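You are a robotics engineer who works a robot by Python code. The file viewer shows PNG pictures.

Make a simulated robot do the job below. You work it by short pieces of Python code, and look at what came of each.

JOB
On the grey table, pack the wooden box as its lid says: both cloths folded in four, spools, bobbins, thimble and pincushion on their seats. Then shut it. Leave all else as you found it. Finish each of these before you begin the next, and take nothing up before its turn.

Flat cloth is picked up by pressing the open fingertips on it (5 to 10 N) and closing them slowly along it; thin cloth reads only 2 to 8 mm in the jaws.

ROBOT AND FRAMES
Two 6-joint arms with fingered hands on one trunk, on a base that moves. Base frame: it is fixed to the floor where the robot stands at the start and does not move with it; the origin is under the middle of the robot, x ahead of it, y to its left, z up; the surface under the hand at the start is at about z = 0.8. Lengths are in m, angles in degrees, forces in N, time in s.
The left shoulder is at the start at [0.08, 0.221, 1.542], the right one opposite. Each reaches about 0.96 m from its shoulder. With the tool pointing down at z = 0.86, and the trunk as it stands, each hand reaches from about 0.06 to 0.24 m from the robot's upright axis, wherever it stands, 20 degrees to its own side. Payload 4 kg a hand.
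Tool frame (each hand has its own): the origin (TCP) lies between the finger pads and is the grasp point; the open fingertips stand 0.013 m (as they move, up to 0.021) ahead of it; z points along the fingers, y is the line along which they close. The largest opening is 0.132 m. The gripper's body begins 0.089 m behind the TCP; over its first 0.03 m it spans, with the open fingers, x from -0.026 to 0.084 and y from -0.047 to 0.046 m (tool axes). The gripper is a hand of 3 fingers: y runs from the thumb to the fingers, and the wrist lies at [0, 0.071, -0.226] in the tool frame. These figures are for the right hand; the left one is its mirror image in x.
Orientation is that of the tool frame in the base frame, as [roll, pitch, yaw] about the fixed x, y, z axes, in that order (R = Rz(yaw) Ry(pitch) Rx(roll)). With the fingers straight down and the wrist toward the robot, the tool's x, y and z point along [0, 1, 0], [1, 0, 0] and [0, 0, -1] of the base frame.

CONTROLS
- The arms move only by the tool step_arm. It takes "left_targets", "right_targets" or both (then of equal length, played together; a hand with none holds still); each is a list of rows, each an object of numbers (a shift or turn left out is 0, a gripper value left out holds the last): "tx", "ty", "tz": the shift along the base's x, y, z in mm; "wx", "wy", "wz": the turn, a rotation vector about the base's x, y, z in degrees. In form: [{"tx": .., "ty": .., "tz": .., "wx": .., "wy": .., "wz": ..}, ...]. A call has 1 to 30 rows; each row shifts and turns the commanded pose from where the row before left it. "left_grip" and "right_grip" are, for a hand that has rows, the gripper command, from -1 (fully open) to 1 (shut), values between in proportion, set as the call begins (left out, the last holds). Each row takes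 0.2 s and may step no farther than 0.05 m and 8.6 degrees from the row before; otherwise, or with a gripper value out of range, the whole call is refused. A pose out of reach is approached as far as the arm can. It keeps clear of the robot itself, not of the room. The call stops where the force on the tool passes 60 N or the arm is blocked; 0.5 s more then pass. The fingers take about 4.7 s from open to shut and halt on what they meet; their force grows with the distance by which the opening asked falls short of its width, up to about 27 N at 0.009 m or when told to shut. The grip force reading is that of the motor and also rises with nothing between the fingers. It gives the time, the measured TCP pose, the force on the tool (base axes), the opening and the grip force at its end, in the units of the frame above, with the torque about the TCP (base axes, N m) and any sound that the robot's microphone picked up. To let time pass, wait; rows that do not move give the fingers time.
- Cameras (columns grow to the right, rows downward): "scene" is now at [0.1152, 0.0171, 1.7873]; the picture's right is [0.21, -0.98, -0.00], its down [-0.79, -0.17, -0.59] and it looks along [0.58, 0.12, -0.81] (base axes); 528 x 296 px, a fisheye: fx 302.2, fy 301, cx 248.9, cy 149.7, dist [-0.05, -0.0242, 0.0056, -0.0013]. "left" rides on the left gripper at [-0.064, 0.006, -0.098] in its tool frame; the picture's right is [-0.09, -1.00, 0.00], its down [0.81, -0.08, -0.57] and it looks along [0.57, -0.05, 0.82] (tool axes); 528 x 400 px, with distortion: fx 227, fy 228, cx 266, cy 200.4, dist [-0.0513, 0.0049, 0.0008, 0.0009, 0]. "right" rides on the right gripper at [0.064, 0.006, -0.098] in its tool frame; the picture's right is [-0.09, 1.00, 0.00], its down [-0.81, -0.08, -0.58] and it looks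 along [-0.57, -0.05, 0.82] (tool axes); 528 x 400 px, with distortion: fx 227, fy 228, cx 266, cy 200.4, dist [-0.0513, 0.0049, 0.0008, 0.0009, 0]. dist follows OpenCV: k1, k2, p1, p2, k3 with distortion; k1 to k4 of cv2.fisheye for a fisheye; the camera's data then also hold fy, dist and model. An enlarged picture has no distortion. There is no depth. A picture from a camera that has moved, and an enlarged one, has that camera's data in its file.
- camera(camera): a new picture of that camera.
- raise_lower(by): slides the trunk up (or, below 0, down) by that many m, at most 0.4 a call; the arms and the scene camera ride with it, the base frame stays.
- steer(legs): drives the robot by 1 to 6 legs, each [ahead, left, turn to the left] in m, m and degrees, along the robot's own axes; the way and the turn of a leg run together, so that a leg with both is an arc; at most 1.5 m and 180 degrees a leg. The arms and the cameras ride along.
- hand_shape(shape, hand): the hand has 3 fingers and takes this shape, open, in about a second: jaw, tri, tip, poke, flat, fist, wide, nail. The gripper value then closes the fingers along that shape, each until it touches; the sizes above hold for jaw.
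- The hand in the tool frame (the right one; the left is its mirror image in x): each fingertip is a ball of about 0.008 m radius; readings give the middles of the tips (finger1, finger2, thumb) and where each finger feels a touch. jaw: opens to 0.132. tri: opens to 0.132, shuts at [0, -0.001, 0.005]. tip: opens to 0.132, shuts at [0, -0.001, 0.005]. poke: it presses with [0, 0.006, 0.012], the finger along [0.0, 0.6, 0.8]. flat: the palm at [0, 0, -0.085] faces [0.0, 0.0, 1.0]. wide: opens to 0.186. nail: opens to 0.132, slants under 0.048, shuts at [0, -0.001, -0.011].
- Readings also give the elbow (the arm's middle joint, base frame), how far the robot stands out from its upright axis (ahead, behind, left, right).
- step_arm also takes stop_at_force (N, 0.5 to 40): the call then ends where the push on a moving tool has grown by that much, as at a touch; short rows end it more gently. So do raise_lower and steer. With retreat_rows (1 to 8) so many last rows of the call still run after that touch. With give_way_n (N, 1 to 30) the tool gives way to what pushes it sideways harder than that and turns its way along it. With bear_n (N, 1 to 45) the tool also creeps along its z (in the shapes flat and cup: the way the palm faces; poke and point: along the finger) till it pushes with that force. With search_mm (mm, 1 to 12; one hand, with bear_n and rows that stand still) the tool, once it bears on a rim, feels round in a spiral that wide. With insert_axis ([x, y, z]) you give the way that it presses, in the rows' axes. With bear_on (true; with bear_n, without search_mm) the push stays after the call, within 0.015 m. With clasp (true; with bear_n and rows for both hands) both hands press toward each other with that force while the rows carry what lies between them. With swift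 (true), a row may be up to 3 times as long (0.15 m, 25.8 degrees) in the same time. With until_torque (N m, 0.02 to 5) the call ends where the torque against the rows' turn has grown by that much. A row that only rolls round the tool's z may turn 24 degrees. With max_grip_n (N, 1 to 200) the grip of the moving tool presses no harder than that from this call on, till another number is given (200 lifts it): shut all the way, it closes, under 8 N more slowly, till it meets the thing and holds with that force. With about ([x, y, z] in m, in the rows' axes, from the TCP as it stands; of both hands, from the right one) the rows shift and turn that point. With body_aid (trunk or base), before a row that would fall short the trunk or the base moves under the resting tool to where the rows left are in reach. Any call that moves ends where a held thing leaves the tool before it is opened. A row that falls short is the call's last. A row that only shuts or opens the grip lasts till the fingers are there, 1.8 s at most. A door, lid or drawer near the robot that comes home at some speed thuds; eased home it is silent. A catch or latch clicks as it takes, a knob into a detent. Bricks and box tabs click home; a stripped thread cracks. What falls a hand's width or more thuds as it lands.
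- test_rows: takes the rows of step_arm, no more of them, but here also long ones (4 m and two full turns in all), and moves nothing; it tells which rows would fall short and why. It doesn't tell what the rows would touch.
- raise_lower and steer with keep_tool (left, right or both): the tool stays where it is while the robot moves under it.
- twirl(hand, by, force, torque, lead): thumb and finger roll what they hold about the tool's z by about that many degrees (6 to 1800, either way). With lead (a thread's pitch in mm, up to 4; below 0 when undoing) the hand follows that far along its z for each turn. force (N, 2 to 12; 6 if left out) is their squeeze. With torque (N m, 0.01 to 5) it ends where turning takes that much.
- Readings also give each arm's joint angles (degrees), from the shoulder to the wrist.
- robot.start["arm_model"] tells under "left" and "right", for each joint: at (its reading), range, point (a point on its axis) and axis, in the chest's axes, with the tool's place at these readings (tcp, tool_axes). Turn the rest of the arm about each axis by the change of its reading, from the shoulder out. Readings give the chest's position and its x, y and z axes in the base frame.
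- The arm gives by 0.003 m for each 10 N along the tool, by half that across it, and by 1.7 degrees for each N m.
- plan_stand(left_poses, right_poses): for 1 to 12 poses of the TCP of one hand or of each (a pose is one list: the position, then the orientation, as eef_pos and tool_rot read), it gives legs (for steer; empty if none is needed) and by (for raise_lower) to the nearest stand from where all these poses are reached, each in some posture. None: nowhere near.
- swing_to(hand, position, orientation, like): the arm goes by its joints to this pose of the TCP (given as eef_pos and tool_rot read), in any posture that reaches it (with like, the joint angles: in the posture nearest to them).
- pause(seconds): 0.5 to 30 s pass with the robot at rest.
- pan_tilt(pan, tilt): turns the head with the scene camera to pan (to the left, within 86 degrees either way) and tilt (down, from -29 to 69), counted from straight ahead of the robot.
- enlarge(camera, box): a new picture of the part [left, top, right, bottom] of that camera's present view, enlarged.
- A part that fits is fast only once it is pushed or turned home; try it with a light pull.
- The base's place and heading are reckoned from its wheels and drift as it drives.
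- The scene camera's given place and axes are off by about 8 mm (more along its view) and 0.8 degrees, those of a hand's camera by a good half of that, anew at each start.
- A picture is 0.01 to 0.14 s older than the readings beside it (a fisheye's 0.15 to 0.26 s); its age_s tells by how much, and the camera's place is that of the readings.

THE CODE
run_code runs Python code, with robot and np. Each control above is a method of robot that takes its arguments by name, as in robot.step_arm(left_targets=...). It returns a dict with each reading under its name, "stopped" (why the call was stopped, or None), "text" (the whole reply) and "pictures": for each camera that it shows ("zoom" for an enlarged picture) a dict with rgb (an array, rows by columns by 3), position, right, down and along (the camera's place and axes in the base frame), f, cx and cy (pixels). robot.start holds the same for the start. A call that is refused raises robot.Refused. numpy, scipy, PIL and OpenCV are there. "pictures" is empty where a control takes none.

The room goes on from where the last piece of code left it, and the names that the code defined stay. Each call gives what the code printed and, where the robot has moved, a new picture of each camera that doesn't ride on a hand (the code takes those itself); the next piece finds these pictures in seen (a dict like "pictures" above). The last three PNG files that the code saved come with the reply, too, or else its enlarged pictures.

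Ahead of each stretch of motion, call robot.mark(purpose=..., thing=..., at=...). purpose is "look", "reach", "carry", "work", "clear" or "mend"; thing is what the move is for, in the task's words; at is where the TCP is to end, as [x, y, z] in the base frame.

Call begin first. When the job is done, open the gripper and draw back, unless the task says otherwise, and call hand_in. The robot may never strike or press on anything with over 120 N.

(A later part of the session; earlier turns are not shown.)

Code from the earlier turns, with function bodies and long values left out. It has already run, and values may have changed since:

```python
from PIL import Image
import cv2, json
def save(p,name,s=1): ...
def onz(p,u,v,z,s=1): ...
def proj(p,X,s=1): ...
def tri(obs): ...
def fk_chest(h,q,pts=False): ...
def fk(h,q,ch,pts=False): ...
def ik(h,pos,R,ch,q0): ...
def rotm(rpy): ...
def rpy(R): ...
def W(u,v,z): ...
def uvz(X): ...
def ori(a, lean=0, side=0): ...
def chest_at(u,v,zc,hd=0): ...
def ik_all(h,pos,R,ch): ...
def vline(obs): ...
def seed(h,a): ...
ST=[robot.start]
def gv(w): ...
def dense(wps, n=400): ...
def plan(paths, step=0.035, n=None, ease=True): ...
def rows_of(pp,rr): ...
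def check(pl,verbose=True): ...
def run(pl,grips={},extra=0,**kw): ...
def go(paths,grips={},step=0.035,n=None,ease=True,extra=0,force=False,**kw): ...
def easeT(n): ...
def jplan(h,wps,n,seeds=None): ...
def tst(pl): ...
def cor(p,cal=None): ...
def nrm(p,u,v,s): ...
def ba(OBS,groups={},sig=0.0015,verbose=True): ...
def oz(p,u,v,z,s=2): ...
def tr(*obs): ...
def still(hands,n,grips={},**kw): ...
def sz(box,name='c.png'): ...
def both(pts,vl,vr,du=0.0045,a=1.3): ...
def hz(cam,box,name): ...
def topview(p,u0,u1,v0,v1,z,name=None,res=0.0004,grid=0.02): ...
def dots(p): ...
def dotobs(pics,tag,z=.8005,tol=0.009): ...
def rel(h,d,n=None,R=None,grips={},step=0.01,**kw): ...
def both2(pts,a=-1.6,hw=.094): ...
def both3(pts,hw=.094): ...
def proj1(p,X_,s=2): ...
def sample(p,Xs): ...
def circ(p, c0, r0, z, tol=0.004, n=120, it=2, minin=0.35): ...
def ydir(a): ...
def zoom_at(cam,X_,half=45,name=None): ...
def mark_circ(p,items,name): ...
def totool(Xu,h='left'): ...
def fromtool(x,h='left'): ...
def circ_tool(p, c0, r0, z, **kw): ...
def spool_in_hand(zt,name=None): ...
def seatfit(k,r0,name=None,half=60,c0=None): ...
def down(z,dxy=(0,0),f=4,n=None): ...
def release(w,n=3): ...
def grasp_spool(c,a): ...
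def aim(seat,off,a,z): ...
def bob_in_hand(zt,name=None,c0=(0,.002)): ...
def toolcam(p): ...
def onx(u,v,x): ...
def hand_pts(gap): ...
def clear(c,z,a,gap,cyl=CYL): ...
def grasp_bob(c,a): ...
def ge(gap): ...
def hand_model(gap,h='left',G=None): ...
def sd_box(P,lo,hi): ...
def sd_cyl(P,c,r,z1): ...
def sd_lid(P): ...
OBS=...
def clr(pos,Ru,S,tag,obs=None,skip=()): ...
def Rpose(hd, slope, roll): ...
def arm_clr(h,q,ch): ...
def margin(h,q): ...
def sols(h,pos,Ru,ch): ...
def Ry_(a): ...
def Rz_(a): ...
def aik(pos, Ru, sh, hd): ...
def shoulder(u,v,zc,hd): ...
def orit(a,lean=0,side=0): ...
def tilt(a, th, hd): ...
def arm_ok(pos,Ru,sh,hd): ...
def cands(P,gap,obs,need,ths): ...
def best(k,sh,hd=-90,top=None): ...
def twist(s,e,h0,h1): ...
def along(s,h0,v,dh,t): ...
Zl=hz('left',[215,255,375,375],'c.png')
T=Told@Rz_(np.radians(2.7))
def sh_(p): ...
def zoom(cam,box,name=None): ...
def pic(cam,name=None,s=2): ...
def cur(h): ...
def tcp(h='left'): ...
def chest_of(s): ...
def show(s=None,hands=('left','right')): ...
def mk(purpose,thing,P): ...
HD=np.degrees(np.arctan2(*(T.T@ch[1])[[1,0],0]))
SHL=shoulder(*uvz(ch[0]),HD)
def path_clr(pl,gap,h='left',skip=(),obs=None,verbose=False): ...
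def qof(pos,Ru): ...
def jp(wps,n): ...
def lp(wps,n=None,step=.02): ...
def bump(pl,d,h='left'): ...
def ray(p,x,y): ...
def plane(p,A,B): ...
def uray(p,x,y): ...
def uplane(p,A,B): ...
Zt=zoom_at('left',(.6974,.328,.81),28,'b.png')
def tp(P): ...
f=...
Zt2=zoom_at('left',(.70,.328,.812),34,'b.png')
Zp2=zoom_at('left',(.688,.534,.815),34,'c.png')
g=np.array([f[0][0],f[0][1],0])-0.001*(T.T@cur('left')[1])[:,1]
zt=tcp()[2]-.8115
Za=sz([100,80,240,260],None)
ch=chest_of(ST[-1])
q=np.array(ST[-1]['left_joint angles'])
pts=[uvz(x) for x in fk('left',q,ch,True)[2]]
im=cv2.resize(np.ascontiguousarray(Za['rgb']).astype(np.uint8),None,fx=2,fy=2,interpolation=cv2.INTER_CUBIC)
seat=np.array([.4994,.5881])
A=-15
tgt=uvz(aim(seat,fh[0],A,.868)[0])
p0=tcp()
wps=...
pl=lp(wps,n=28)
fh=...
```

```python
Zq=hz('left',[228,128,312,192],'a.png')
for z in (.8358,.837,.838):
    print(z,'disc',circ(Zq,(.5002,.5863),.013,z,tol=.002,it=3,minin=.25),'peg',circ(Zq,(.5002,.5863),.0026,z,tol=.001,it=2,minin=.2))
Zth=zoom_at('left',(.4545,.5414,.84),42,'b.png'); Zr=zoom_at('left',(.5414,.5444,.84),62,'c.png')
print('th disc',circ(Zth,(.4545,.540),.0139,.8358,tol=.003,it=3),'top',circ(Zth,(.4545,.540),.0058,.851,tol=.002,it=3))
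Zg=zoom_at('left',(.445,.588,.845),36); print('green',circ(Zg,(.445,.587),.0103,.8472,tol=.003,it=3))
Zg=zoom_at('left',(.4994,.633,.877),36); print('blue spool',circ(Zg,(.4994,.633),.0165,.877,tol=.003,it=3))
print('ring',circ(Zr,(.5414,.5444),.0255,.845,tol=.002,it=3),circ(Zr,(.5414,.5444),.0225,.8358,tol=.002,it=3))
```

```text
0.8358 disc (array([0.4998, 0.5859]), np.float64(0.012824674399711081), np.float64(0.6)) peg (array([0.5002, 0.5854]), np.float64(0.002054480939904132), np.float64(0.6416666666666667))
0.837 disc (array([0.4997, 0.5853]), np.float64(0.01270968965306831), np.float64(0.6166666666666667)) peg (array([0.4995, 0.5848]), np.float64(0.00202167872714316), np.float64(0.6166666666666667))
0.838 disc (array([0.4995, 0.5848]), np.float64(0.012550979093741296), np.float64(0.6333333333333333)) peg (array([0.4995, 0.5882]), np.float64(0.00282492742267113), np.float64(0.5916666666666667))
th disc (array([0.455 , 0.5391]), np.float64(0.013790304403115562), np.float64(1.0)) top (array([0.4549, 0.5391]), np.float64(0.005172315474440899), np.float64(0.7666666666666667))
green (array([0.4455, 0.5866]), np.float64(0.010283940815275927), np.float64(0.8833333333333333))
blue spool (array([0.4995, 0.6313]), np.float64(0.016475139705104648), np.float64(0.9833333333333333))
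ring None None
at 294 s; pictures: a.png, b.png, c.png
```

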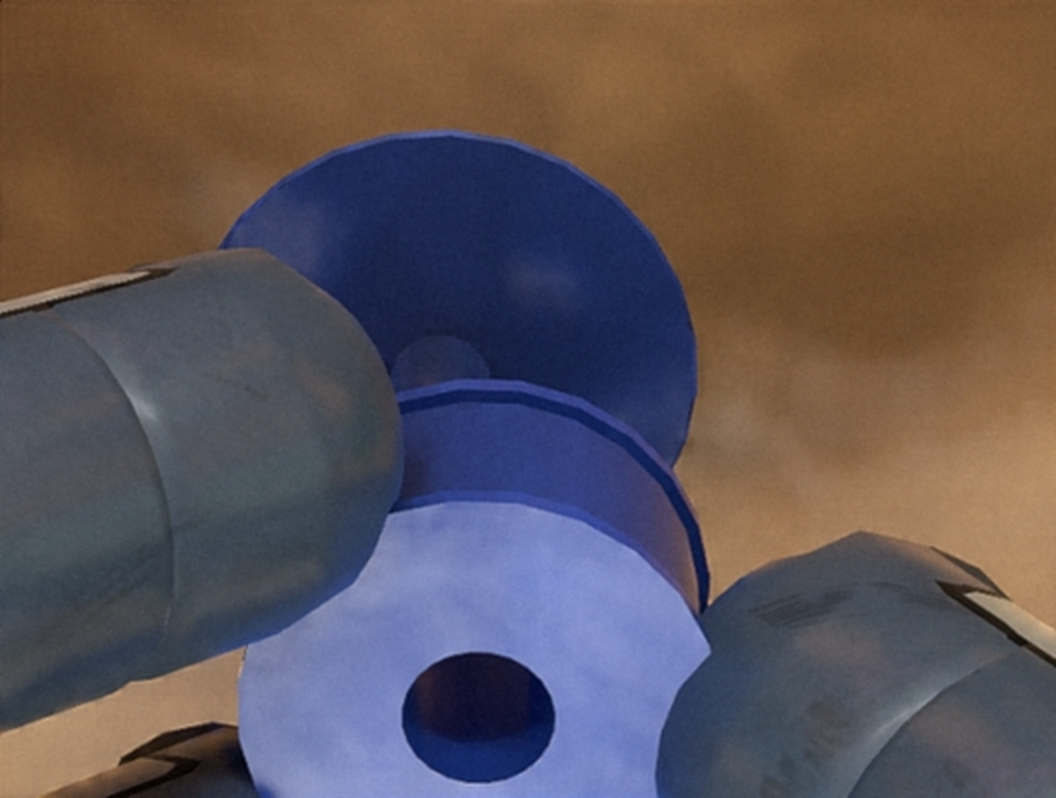

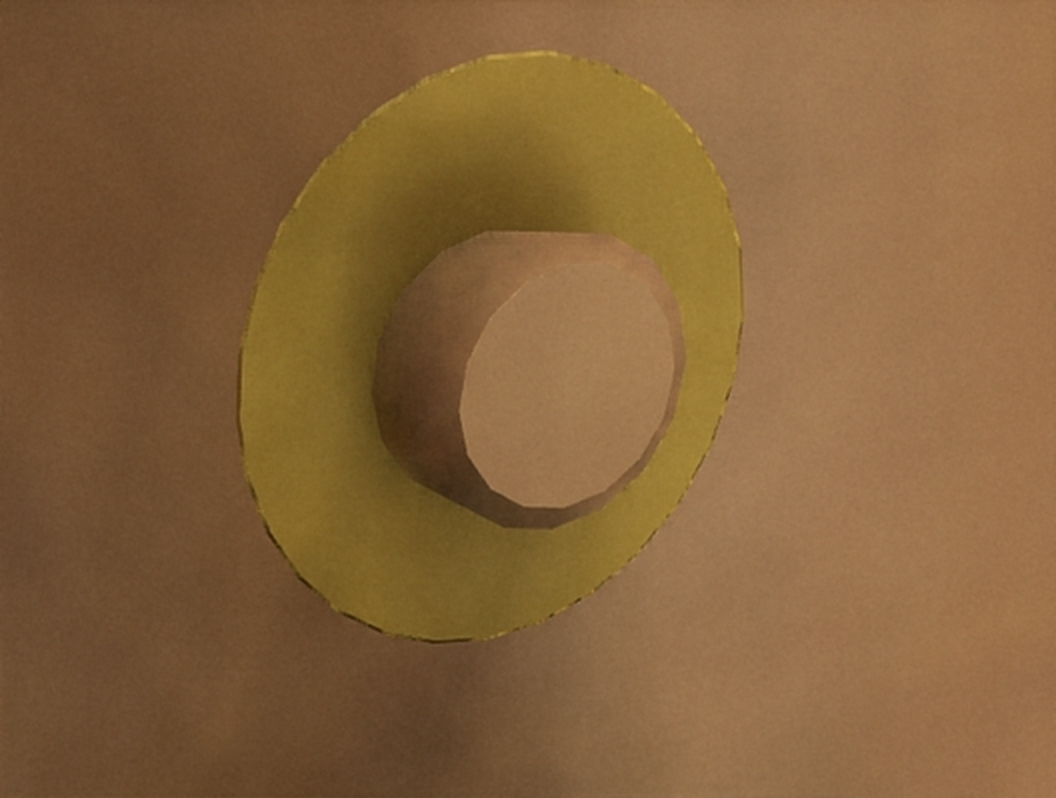

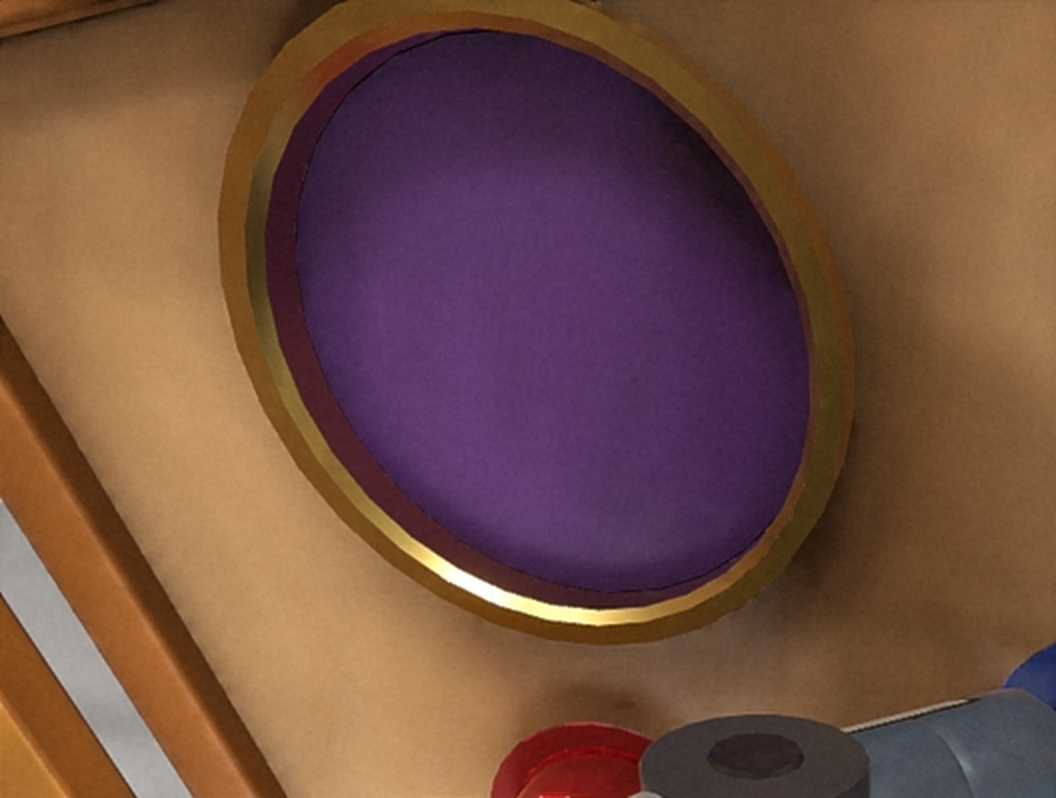

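```python
seat=np.array([.4999,.5861]); hb=fromtool((*fh[0],zt+.0112)); d=seat-hb[:2]; print(d)
down(.8645,d,f=3,n=2)
hb=fromtool((*fh[0],zt+.0112)); d=seat-hb[:2]; print(hb,d)
if np.linalg.norm(d)<.001:
    down(.8515,d*.7,f=3,n=4)
    print(fromtool((*fh[0],zt+.0112)))
ft,fh2,fb=bob_in_hand(zt,'a.png')
```

```text
[ 0.0017 -0.0023]
t 294.4 stopped: None
left uvz [0.498  0.5877 0.8648] a -15.0 zaxis [ 0.004  0.001 -1.   ] F [-0.8  1.6 -0.1] gap 0.0115 gf 7.2 q [-21.  -8.   0.  99.  37. -76. 108.]
left_touch [[-0.0086, 0.0099, 0.0052], [0.0064, 0.0104, 0.0052], [-0.0002, -0.0068, 0.0031]]
[0.4998 0.5862 0.8502] [ 0.0001 -0.0001]
t 295.8 stopped: None
left uvz [0.4984 0.5875 0.8515] a -15.0 zaxis [ 0.004  0.001 -1.   ] F [-0.7  1.1 -0.2] gap 0.0115 gf 7.6 q [-21.  -8.   0.  96.  38. -75. 107.]
left_touch [[-0.0071, 0.0101, 0.0044], [0.006, 0.0098, 0.0047], [0.0004, -0.0079, 0.0036]]
[0.5002 0.5859 0.8369]
top (array([-0.001,  0.002]), np.float64(0.010259671893851208), np.float64(0.6166666666666667)) 
hole (array([-0.0011,  0.002 ]), np.float64(0.003248779391532893), np.float64(0.7333333333333333)) 
bottom (array([-0.0017,  0.0016]), np.float64(0.009734256802200988), np.float64(0.48333333333333334))
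at 296 s; pictures: scene, a.png
```

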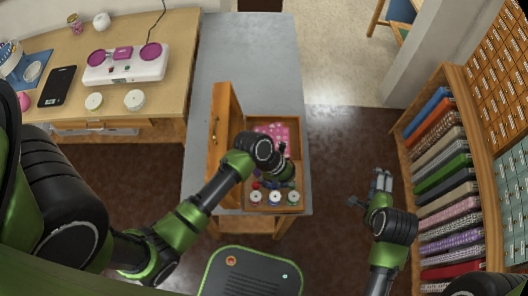

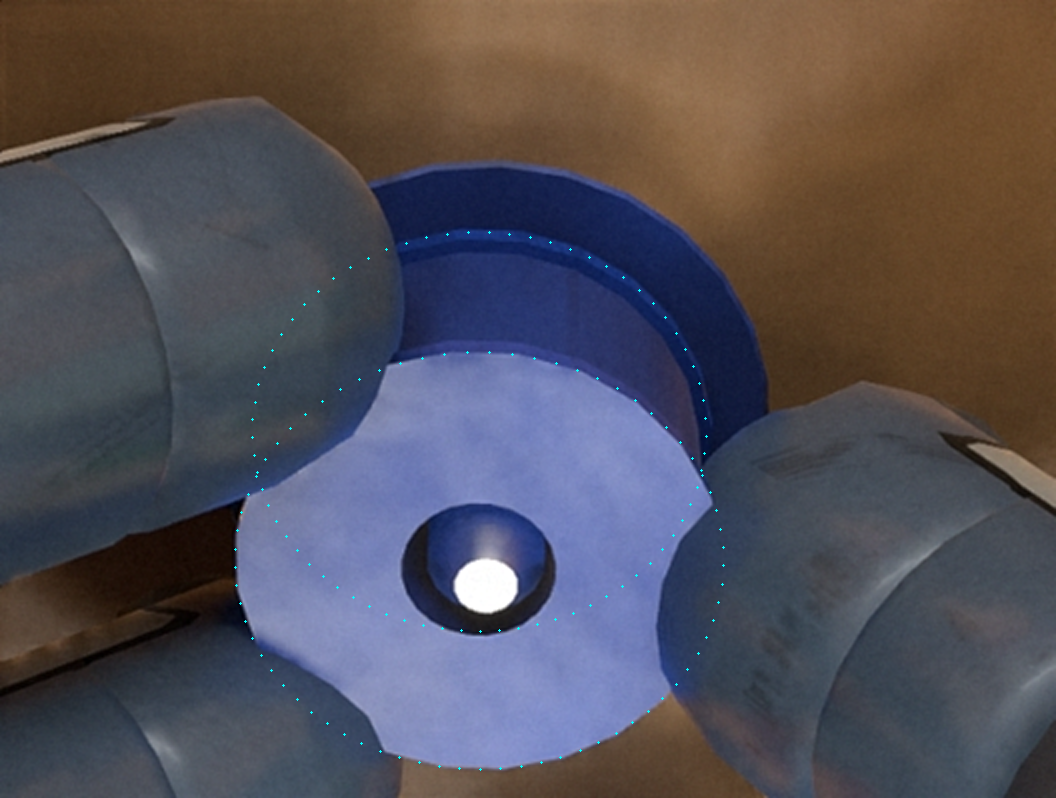

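```python
mk('clear','blue bobbin',(.4984,.5875,.90)); release(.021,2)
print(tr((Zt,402,308),(Zt2,747,382)))
c=tr((Zt,402,308),(Zt2,747,382))[0]
print('top',circ(Zt2,c,.0057,c[2],tol=.0015,it=3),circ(Zt,c,.0057,c[2],tol=.0015,it=3))
for z in (.8185,.8195,.8205): print('shoulder',z,circ(Zt2,c,.0086,z,tol=.0015,it=3),circ(Zt,c,.0086,z,tol=.0015,it=3))
print('base',circ(Zt2,c,.0098,.801,tol=.0015,it=3,minin=.25),circ(Zt,c,.0098,.801,tol=.0015,it=3,minin=.25))
TH=c[:2]; S,tag=hand_model(.032); L_=[]
for a in range(-110,61,5):
    for th in (0,3,5,7,9,12):
        got=[]
        for hd in ([0] if th==0 else range(-120,61,15)):
            Ru=tilt(a,th,hd); P_=np.array([*TH,.8175]); cc=clr(P_,Ru,S,tag,obs=('lid','t2')); m,ca,q=arm_ok(P_,Ru,SHL,HD)
            if cc[0]>.005 and m>5 and ca>.01: got.append((cc[0],a,th,hd,cc,round(m),round(ca,3),np.round(q)))
        if got: print(max(got,key=lambda x:x[0])[1:]); break
```

```text
t 296.9 stopped: None
left uvz [0.4986 0.5876 0.8516] a -15.0 zaxis [ 0.003 -0.001 -1.   ] F [-0.7  0.8  0.4] gap 0.0203 gf 0.0 q [-21.  -8.   0.  96.  38. -75. 107.]
(array([0.6973, 0.3253, 0.8209]), array([0.3, 0.3]))
top (array([0.6969, 0.3255]), np.float64(0.00599240499377717), np.float64(0.9083333333333333)) (array([0.6976, 0.3254]), np.float64(0.006009698746892966), np.float64(1.0))
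shoulder 0.8185 (array([0.6973, 0.3257]), np.float64(0.008971424522949915), np.float64(0.8833333333333333)) (array([0.698, 0.326]), np.float64(0.008990197182277065), np.float64(0.6333333333333333))
shoulder 0.8195 (array([0.6978, 0.326 ]), np.float64(0.008897409976173712), np.float64(0.8833333333333333)) (array([0.6985, 0.3271]), np.float64(0.008891629317549743), np.float64(0.6416666666666667))
shoulder 0.8205 (array([0.6984, 0.3263]), np.float64(0.008823429386229266), np.float64(0.875)) None
base (array([0.6983, 0.3263]), np.float64(0.010127507950205325), np.float64(0.6666666666666666)) (array([0.6979, 0.326 ]), np.float64(0.010276649700265157), np.float64(0.4))
(-70, 12, 45, (0.0068, 'lid', 'palm'), 17, np.float64(0.038), array([ 15.,  34.,   0.,  32.,  21., -97.,  14.]))
(-65, 12, 30, (0.0083, 'lid', 'palm'), 5, np.float64(0.049), array([ 16.,  40.,   0.,  20.,  24., -94.,  15.]))
(-60, 12, 30, (0.0062, 'lid', 'palm'), 8, np.float64(0.052), array([ 17.,  39.,   0.,  23.,  27., -94.,  19.]))
(0, 12, -30, (0.0058, 'lid', 'palm'), 11, np.float64(0.076), array([ 21.,  36.,   0.,  26.,  51., -79.,  70.]))
(5, 12, -60, (0.0095, 'lid', 'palm'), 5, np.float64(0.065), array([ 19.,  39.,   0.,  20.,  48., -75.,  77.]))
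(10, 9, -60, (0.0068, 'lid', 'palm'), 22, np.float64(0.058), array([ 18.,  31.,   0.,  37.,  46., -75.,  86.]))
(15, 7, -60, (0.0055, 'lid', 'box'), 29, np.float64(0.051), array([ 18.,  27.,   0.,  44.,  45., -72.,  91.]))
(20, 7, -30, (0.0058, 'lid', 'palm'), 34, np.float64(0.056), array([ 19.,  23.,   0.,  49.,  47., -69.,  94.]))
(25, 7, -15, (0.0062, 'lid', 'palm'), 38, np.float64(0.056), array([ 19.,  21.,   0.,  53.,  48., -66.,  97.]))
(30, 9, -15, (0.0083, 'lid', 'box'), 39, np.float64(0.06), array([ 19.,  20.,   0.,  54.,  49., -64., 101.]))
(35, 9, 0, (0.0062, 'lid', 'box'), 43, np.float64(0.058), array([ 19.,  17.,   0.,  58.,  49., -60., 104.]))
(40, 12, 0, (0.0105, 'lid', 'box'), 43, np.float64(0.064), array([ 20.,  17.,   0.,  58.,  52., -58., 107.]))
(45, 12, 0, (0.008, 'lid', 'box'), 44, np.float64(0.061), array([ 20.,  16.,   0.,  59.,  50., -55., 112.]))
(50, 12, 0, (0.0056, 'lid', 'box'), 46, np.float64(0.056), array([ 19.,  15.,   0.,  61.,  48., -52., 118.]))
at 297 s; pictures: scene
```

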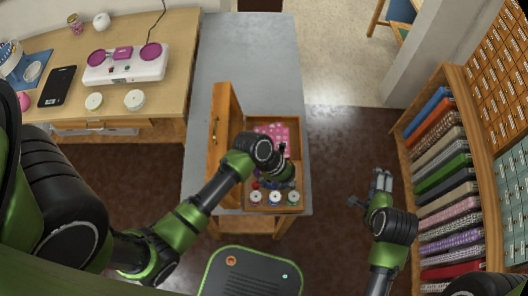

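```python
TH=np.array([.6975,.3258]); OBS['thimble']=lambda P:sd_cyl(P,TH,.0101,.821)
RT=tilt(20,9,-40); hov=np.array([*TH,.8165])-RT[:,2]*.028; p0=tcp()
print(clr(np.array([*TH,.8165]),RT,*hand_model(.032),obs=('lid',)))
wps=[(p0+[0,0,.05],orit(-15)),(np.array([.53,.592,1.015]),orit(-5)),(np.array([.62,.59,1.07]),orit(12)),(np.array([.715,.56,1.065]),orit(22)),(np.array([.76,.45,.99]),tilt(22,4,-40)),(np.array([.722,.335,.895]),RT),(hov,RT)]
pl=lp(wps,n=30); path_clr(pl,.032)
if check(pl) and tst(pl):
    mk('reach','thimble',hov); run(pl,{'left':gv(.032)})
    Zt3=zoom_at('left',(*TH,.812),50,'a.png'); L4=pic('left','l.png')
    print('top',circ(Zt3,TH,.006,.821,tol=.0015,it=3),'sh',circ(Zt3,TH,.009,.8185,tol=.0015,it=3),'base',circ(Zt3,TH,.0101,.801,tol=.0015,it=3,minin=.25))
    Zs2=sz([150,60,260,170],'b.png')
```

```text
(0.0099, 'lid', 'palm')
hand ((-0.0018, 'box', 'f'), 0) arm ((0.002, 'lid'), 0) max step 0.035 4.8
left n 30 max err 0.0 qmin [ -21.  -16.    0.   53.   33. -106.   98.] qmax [ 27.  24.   0. 141.  46. -75. 134.]
every row is in reach
t 303.4 stopped: None
left uvz [0.7008 0.3222 0.8435] a 20.3 zaxis [-0.117  0.104 -0.988] F [-0.2  0.9 -0.2] gap 0.0318 gf 0.0 q [ 20.  23.   0.  56.  46. -76.  99.]
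top (array([0.6969, 0.3267]), np.float64(0.006248699722627516), np.float64(0.6833333333333333)) sh (array([0.6972, 0.326 ]), np.float64(0.009008463006132238), np.float64(0.9)) base (array([0.698 , 0.3248]), np.float64(0.010071298648088095), np.float64(0.65))
at 303 s; pictures: scene, a.png, l.png, b.png
```

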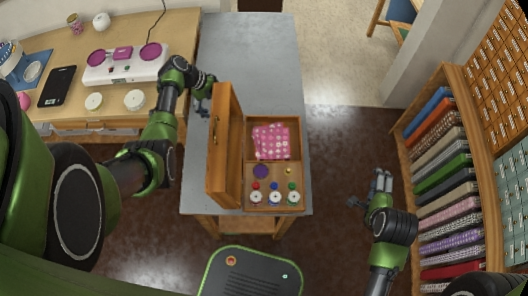

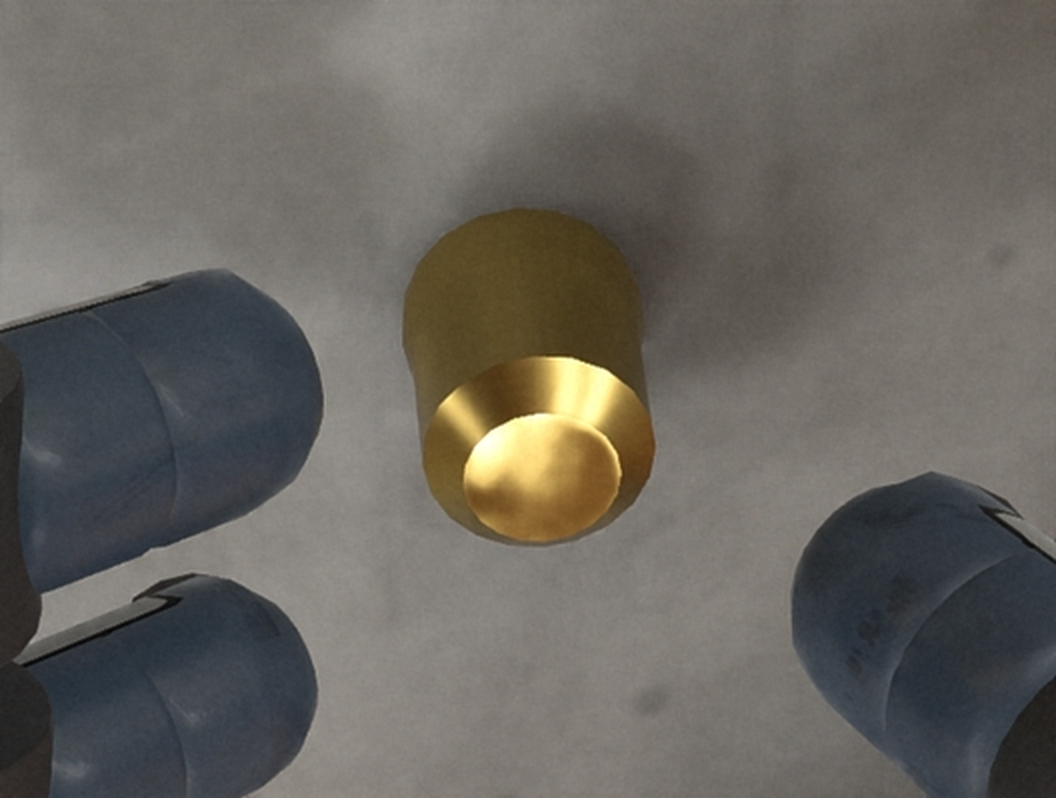

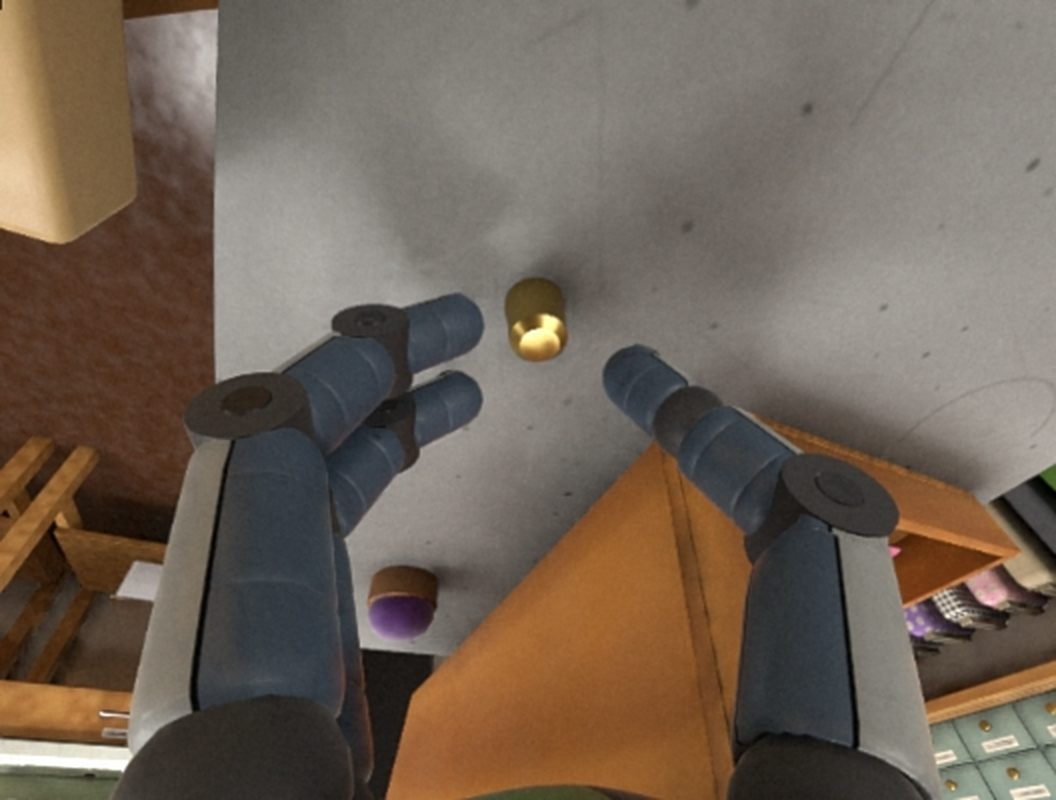

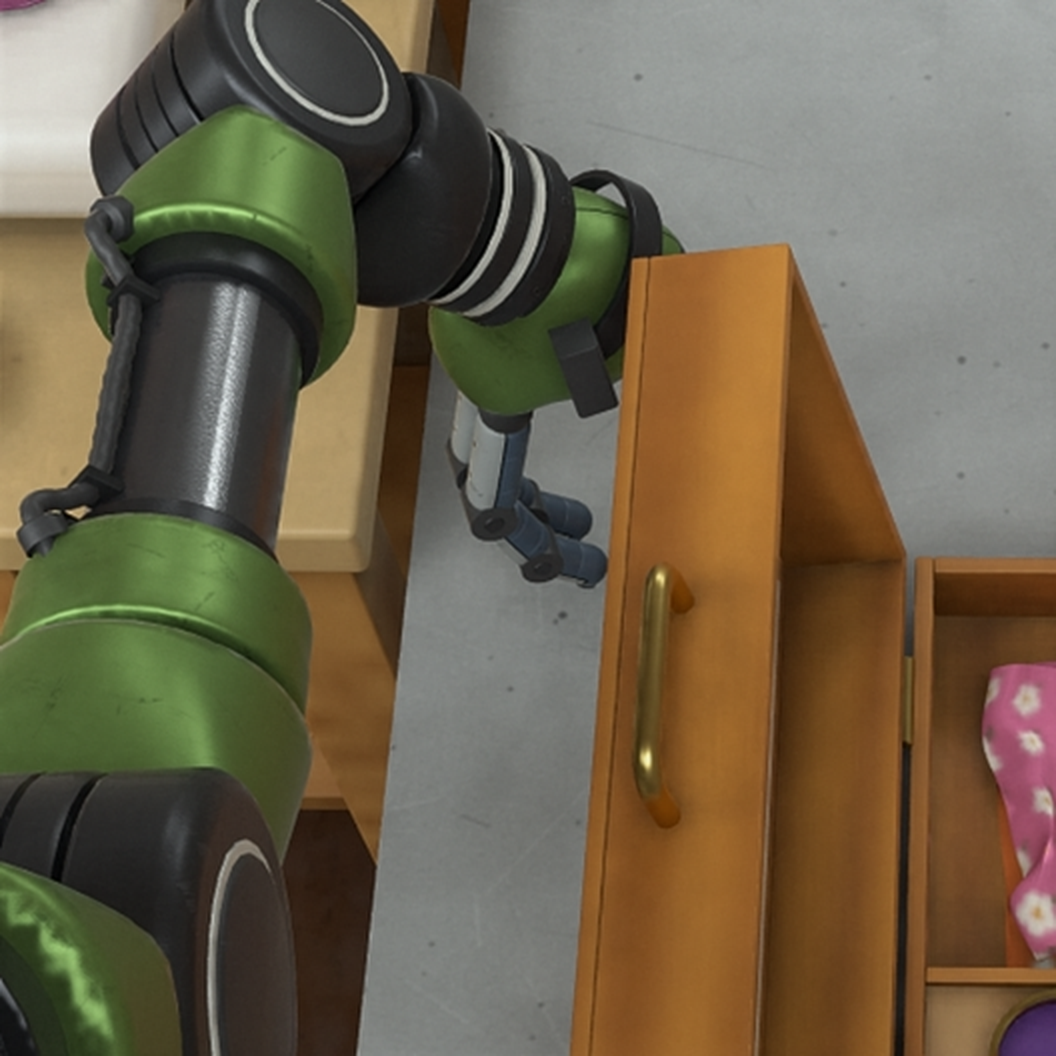

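```python
TH=np.array([.6976,.3255]); g=np.array([*TH,.8122])-RT@np.array([-.0005,.0015,.0045])
pl=lp([(g,RT)],n=6); path_clr(pl,.032,obs=('lid','table'))
mk('reach','thimble',g); run(pl,stop_at_force=3)
if ST[-1]['stopped'] is None:
    still(('left',),5,{'left':1},max_grip_n=7)
Zt4=hz('left',[222,135,318,208],'a.png')
print('top',circ(Zt4,TH,.006,.8215,tol=.002,it=3),'sh',circ(Zt4,TH,.009,.819,tol=.002,it=3,minin=.2),'base',circ(Zt4,TH,.0101,.8005,tol=.002,it=3,minin=.2))
```

```text
hand ((-0.0006, 'table', 'f'), 6) arm ((0.059, 'lid'), 5) max step 0.006 0.1
t 305.4 stopped: None
left uvz [0.6973 0.3254 0.8177] a 20.4 zaxis [-0.12   0.102 -0.987] F [-0.1  1.1  2.2] gap 0.032 gf 0.0 q [ 19.  24.   0.  48.  48. -71.  95.]
left_touch [[-0.0164, 0.0235, 0.0142], None, None]
t 307.5 stopped: None
left uvz [0.6973 0.3255 0.8173] a 20.3 zaxis [-0.124  0.103 -0.987] F [-0.6  1.2  1.3] gap 0.0107 gf 6.5 q [ 19.  24.   0.  48.  48. -72.  94.]
left_touch [[-0.0092, 0.0106, 0.0064], [0.0081, 0.0082, 0.0056], [0.0014, -0.0058, 0.004]]
top (array([0.6997, 0.3277]), np.float64(0.0060733477447660255), np.float64(0.8583333333333333)) sh (array([0.6998, 0.3273]), np.float64(0.009027799340467615), np.float64(0.6833333333333333)) base (array([0.6996, 0.3269]), np.float64(0.010836280289313915), np.float64(0.5666666666666667))
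at 308 s; pictures: scene, a.png
```

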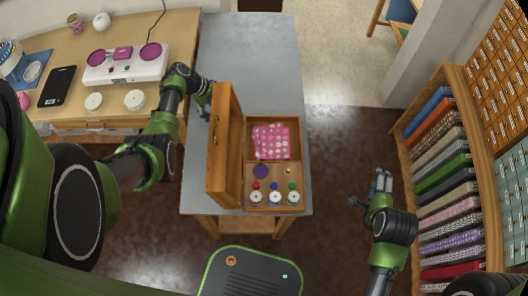

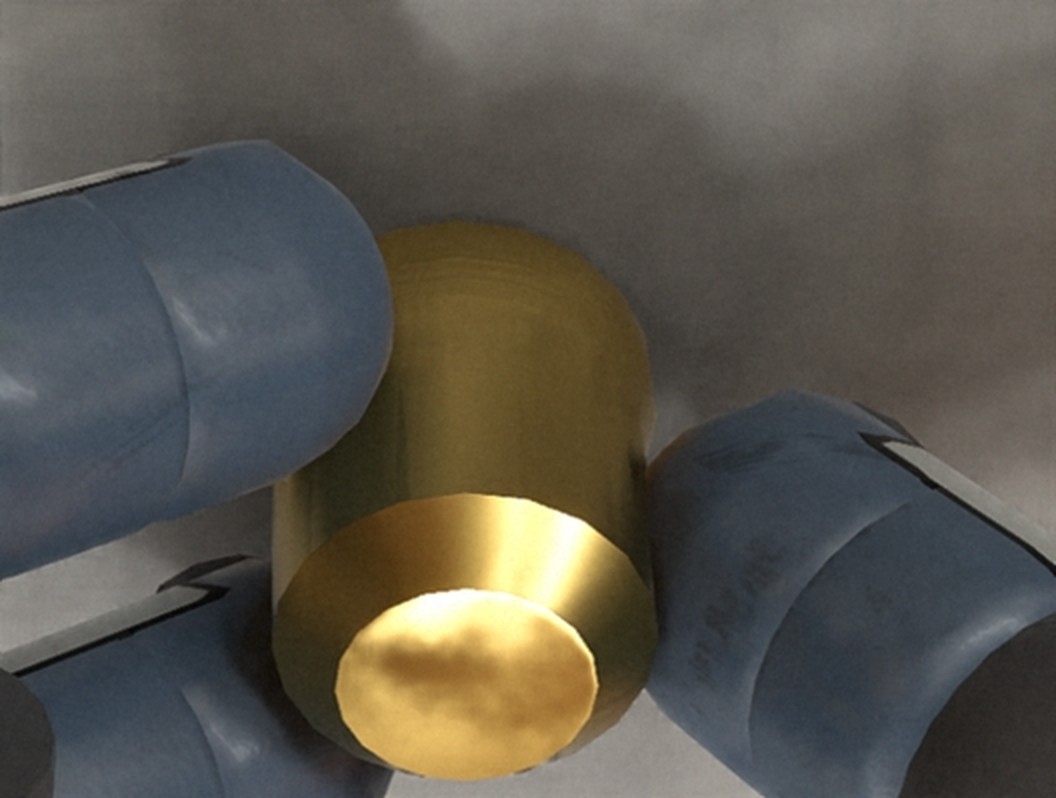

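```python
Rg=T.T@cur('left')[1]; TB=totool((.6997,.3269,.8005)); TA=Rg.T@np.array([0,0,1.]); print(TB,TA)
PEG=np.array([.4550,.5391])
for psi in range(-120,61,15):
    Ru=Rz_(np.radians(psi))@Rg; P_=np.array([*PEG,.8362])-Ru@TB
    m,ca,q=arm_ok(P_,Ru,SHL,HD); print(psi,round(m),round(ca,3),np.round(q),clr(P_,Ru,*hand_model(.022),obs=('lid','spools')))
```

```text
[-0.0018  0.0041  0.0164] [ 0.1392 -0.0811 -0.9869]
-120 -4 0.069 [ -27.   25.    0.   53.   20. -119.   40.] (0.0285, 'spools', 'th2')
-105 0 0.062 [ -25.   23.    0.   56.   29. -115.   53.] (0.0284, 'spools', 'th2')
-90 6 0.052 [ -22.   20.    0.   60.   35. -109.   65.] (0.0323, 'spools', 'th2')
-75 13 0.043 [ -21.   17.    0.   65.   41. -102.   76.] (0.0395, 'spools', 'th2')
-60 20 0.035 [-19.  13.   0.  70.  44. -95.  87.] (0.0483, 'spools', 'th2')
-45 29 0.027 [-18.  10.   0.  75.  45. -86.  98.] (0.0575, 'spools', 'th2')
-30 39 0.02 [-18.   6.   0.  80.  45. -76. 110.] (0.0471, 'lid', 'wrist')
-15 49 0.016 [-19.   2.   0.  84.  42. -66. 122.] (0.0386, 'lid', 'wrist')
0 35 0.014 [-20.  -1.   0.  88.  35. -55. 137.] (0.0358, 'lid', 'wrist')
15 15 0.013 [-23.  -4.   0.  91.  23. -47. 157.] (0.0385, 'lid', 'wrist')
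30 -5 0.015 [ -27.   -6.    0.   92.    6.  -42. -177.] (0.0354, 'spools', 'f2')
45 23 0.021 [ -31.   -6.    0.   93.  -14.  -43. -149.] (0.031, 'spools', 'f2')
60 47 0.032 [ -34.   -5.    0.   92.  -30.  -51. -125.] (0.0267, 'spools', 'f2')
at 308 s; pictures: none, as the robot has not moved
```

```python
def RZ(psi,R): return Rz_(np.radians(psi))@R
RPl=RZ(-50,Rg); tgt=np.array([*PEG,.859])-RPl@TB; p0=tcp(); OBS.pop('thimble')
wps=[(p0+[.004,-.003,.025],Rg),(np.array([.722,.335,.895]),Rg),(np.array([.76,.45,.99]),RZ(3,Rg)),(np.array([.715,.56,1.065]),RZ(5,Rg)),(np.array([.62,.588,1.072]),RZ(-5,Rg)),(np.array([.51,.565,1.01]),RZ(-30,Rg)),(np.array([tgt[0],tgt[1],.92]),RPl),(tgt,RPl)]
pl=lp(wps,n=30); path_clr(pl,.012,obs=('lid','spools','pin','box','t2'))
if check(pl) and tst(pl):
    mk('carry','thimble',tgt-[0,0,.022]); run(pl)
    Zt5=hz('left',[215,110,325,208],'a.png')
    b=fromtool(TB); t_=fromtool(TB+TA*.022); print('base',b,'top',t_)
    print('top',circ(Zt5,t_,.006,t_[2],tol=.002,it=3),'base',circ(Zt5,b,.0102,b[2],tol=.002,it=3,minin=.2))
    print('disc',circ(Zt5,PEG,.0138,.8358,tol=.003,it=3,minin=.25),'peg',circ(Zt5,PEG,.0062,.8358,tol=.002,it=3,minin=.2))
    L5=pic('left','l.png')
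```

```text
hand ((0.0088, 'lid', 'palm'), 6) arm ((0.011, 'lid'), 30) max step 0.036 6.0
left n 30 max err 0.0 qmin [ -18.  -14.    0.   46.   44. -109.   94.] qmax [ 30.  25.   0. 138.  48. -71. 138.]
every row is in reach
t 314.2 stopped: None
left uvz [0.4514 0.5405 0.8752] a -29.7 zaxis [-0.003  0.158 -0.987] F [-1.3  1.6  0.3] gap 0.0107 gf 7.3 q [-19.   9.   0.  80.  45. -91.  98.]
left_touch [[-0.0088, 0.0109, 0.0061], [0.0083, 0.0097, 0.005], [0.0007, -0.0062, 0.0036]]
base [0.454  0.5395 0.8584] top [0.4541 0.5395 0.8804]
top (array([0.4535, 0.5383]), np.float64(0.005983383088517546), np.float64(0.8583333333333333)) base (array([0.4537, 0.5389]), np.float64(0.011070746095941032), np.float64(0.5166666666666667))
disc (array([0.4548, 0.5389]), np.float64(0.013936403806332553), np.float64(0.6166666666666667)) peg (array([0.4548, 0.5389]), np.float64(0.006432158201462909), np.float64(0.525))
at 314 s; pictures: scene, a.png, l.png
```

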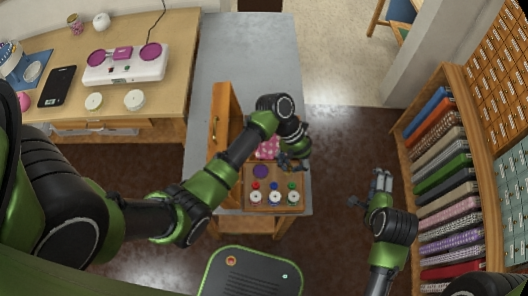

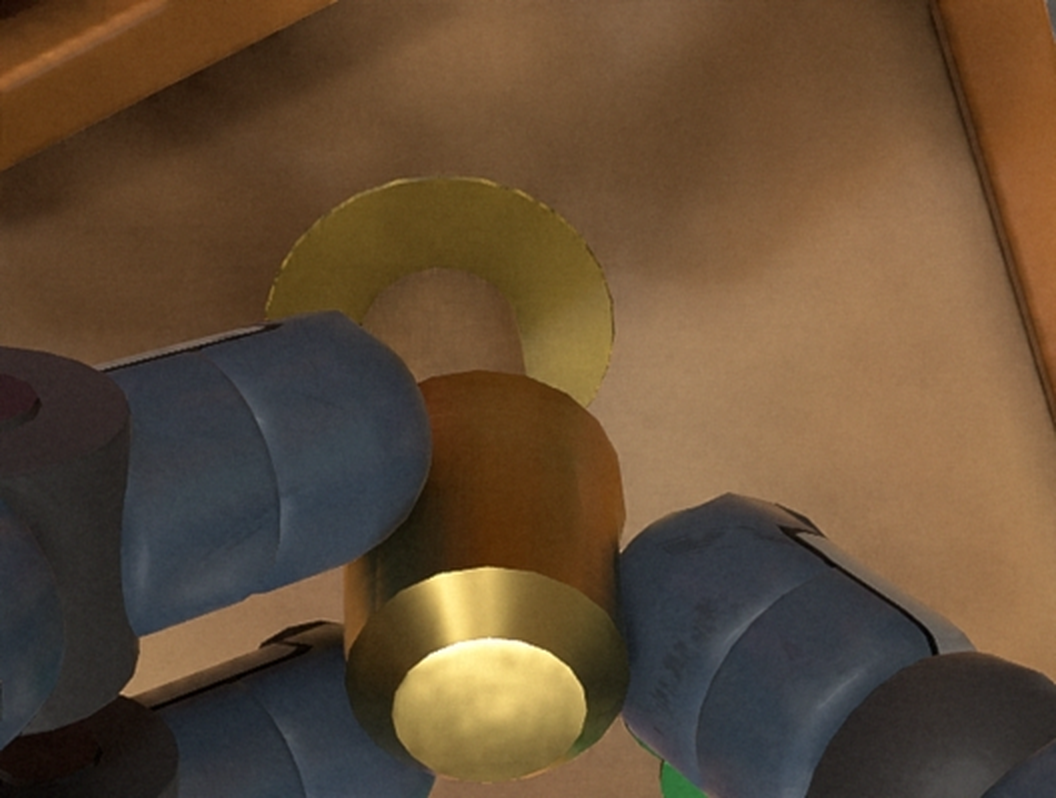

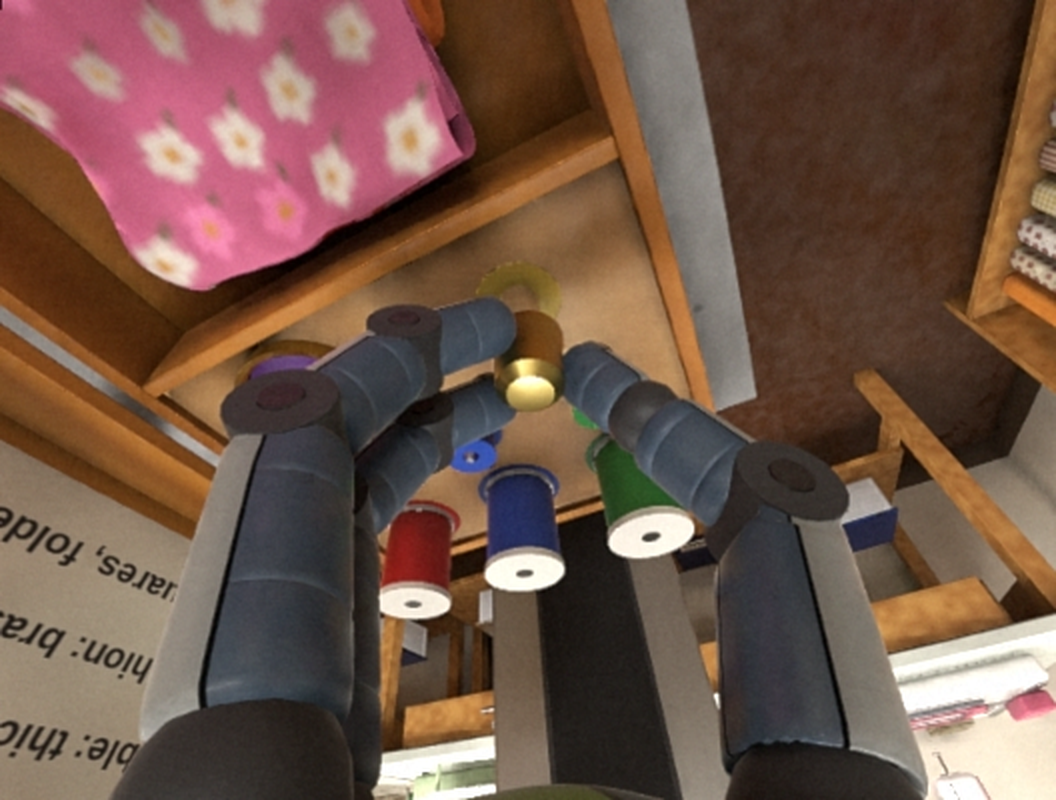

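```python
down(.872,(.0011,.0003),f=3,n=2); print(fromtool(TB))
down(.8540,(0,0),f=3,n=5); b=fromtool(TB); t_=fromtool(TB+TA*.022); print(b)
Zt6=hz('left',[215,110,325,208],'a.png')
print('top',circ(Zt6,t_,.006,t_[2],tol=.002,it=3),'disc',circ(Zt6,PEG,.0138,.8358,tol=.0015,it=3,minin=.2))
```

```text
t 315.0 stopped: None
left uvz [0.4523 0.5404 0.8723] a -29.7 zaxis [-0.003  0.158 -0.987] F [-0.8  0.8  0.4] gap 0.0107 gf 6.8 q [-19.   9.   0.  79.  45. -91.  98.]
left_touch [[-0.0082, 0.0105, 0.0055], [0.0075, 0.0093, 0.0053], [0.0008, -0.0063, 0.004]]
[0.4549 0.5394 0.8555]
t 316.4 stopped: None
left uvz [0.4521 0.5404 0.8542] a -29.8 zaxis [-0.002  0.158 -0.987] F [-0.9  1.4  0.7] gap 0.0107 gf 6.8 q [-19.  10.   0.  75.  45. -89.  95.]
left_touch [[-0.0086, 0.0111, 0.0061], [0.0088, 0.0087, 0.0048], [0.0012, -0.0066, 0.0041]]
[0.4547 0.5394 0.8374]
top (array([0.4541, 0.5382]), np.float64(0.005986673934963589), np.float64(0.8333333333333334)) disc (array([0.4547, 0.5387]), np.float64(0.013745477884575374), np.float64(0.5583333333333333))
at 316 s; pictures: scene, a.png
```

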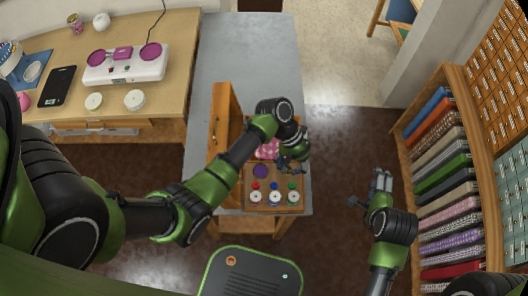

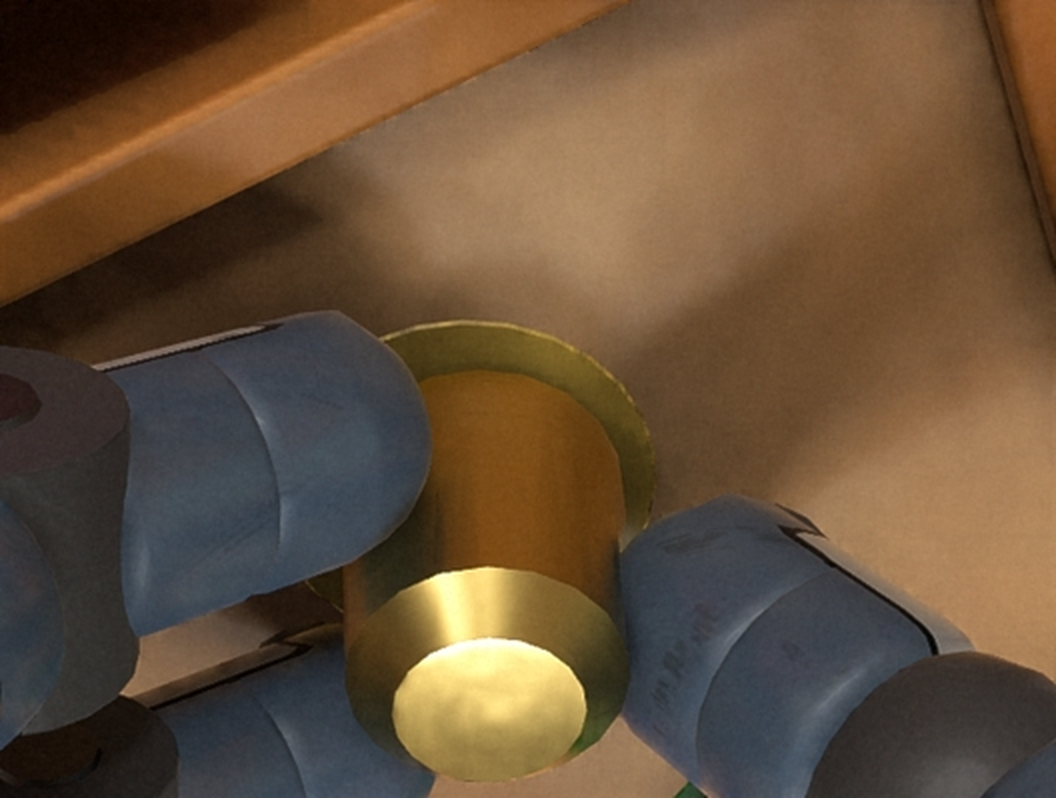

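```python
show(); 
pc=pic('left'); print('camera agrees with last pose:',np.round(totool(uvz(pc['position'])),4))
if ST[-1]['left_finger_gap']<.015 and abs(tcp()[2]-.854)<.003:
    mk('clear','thimble',tcp()+[0,0,.04]); release(.021,2)
Zt7=hz('left',[215,110,325,208],'a.png')
for z in (.8,.801): print('base',z,circ(Zp2,(.688,.534),.021,z,tol=.004,it=3,minin=.2))
for z in (.814,.816,.818,.82): print('rim',z,circ(Zp2,(.688,.534),.021,z,tol=.003,it=3,minin=.2))
print([np.round(oz(Zp2,x,y,.8005),4) for x,y in ((525,108),(400,122),(650,128),(300,200),(740,195))])
print([np.round(oz(Zl,x,y,.8005),4) for x,y in ((515,144),(470,155),(560,155))])
```

```text
t 316.4 stopped: None
left uvz [0.4521 0.5404 0.8542] a -29.8 zaxis [-0.002  0.158 -0.987] F [-0.9  1.4  0.7] gap 0.0107 gf 6.8 q [-19.  10.   0.  75.  45. -89.  95.]
right uvz [0.2437 0.6274 1.0195] a -106.8 zaxis [-0.255 -0.844 -0.471] F [ 0.3 -1.3  0.2] gap 0.0173 gf 0.0 q [  0. -32.   0. 133.   0. -78.   0.]
left_touch [[-0.0086, 0.0111, 0.0061], [0.0088, 0.0087, 0.0048], [0.0012, -0.0066, 0.0041]]
camera agrees with last pose: [-0.0646  0.0055 -0.0972]
t 317.6 stopped: None
left uvz [0.4521 0.5405 0.854 ] a -29.8 zaxis [-0.002  0.158 -0.987] F [-1.2  1.6  0.1] gap 0.0198 gf 0.1 q [-19.  10.   0.  75.  45. -89.  95.]
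base 0.8 (array([0.6877, 0.5379]), np.float64(0.020929149648489808), np.float64(0.425))
base 0.801 (array([0.6885, 0.5365]), np.float64(0.02058960135035568), np.float64(0.425))
rim 0.814 (array([0.6905, 0.5335]), np.float64(0.021234907280855066), np.float64(0.325))
rim 0.816 (array([0.6879, 0.5374]), np.float64(0.020846557523071803), np.float64(0.5833333333333334))
rim 0.818 (array([0.6893, 0.5345]), np.float64(0.020496322736506953), np.float64(0.575))
rim 0.82 (array([0.6892, 0.5343]), np.float64(0.020126528922639216), np.float64(0.425))
[array([0.6962, 0.5179, 0.8005]), array([0.7049, 0.5238, 0.8005]), array([0.6858, 0.516 , 0.8005]), array([0.7087, 0.5367, 0.8005]), array([0.675 , 0.5207, 0.8005])]
[array([0.7083, 0.5324, 0.8005]), array([0.7068, 0.5468, 0.8005]), array([0.6991, 0.5202, 0.8005])]
at 318 s; pictures: scene, a.png
```

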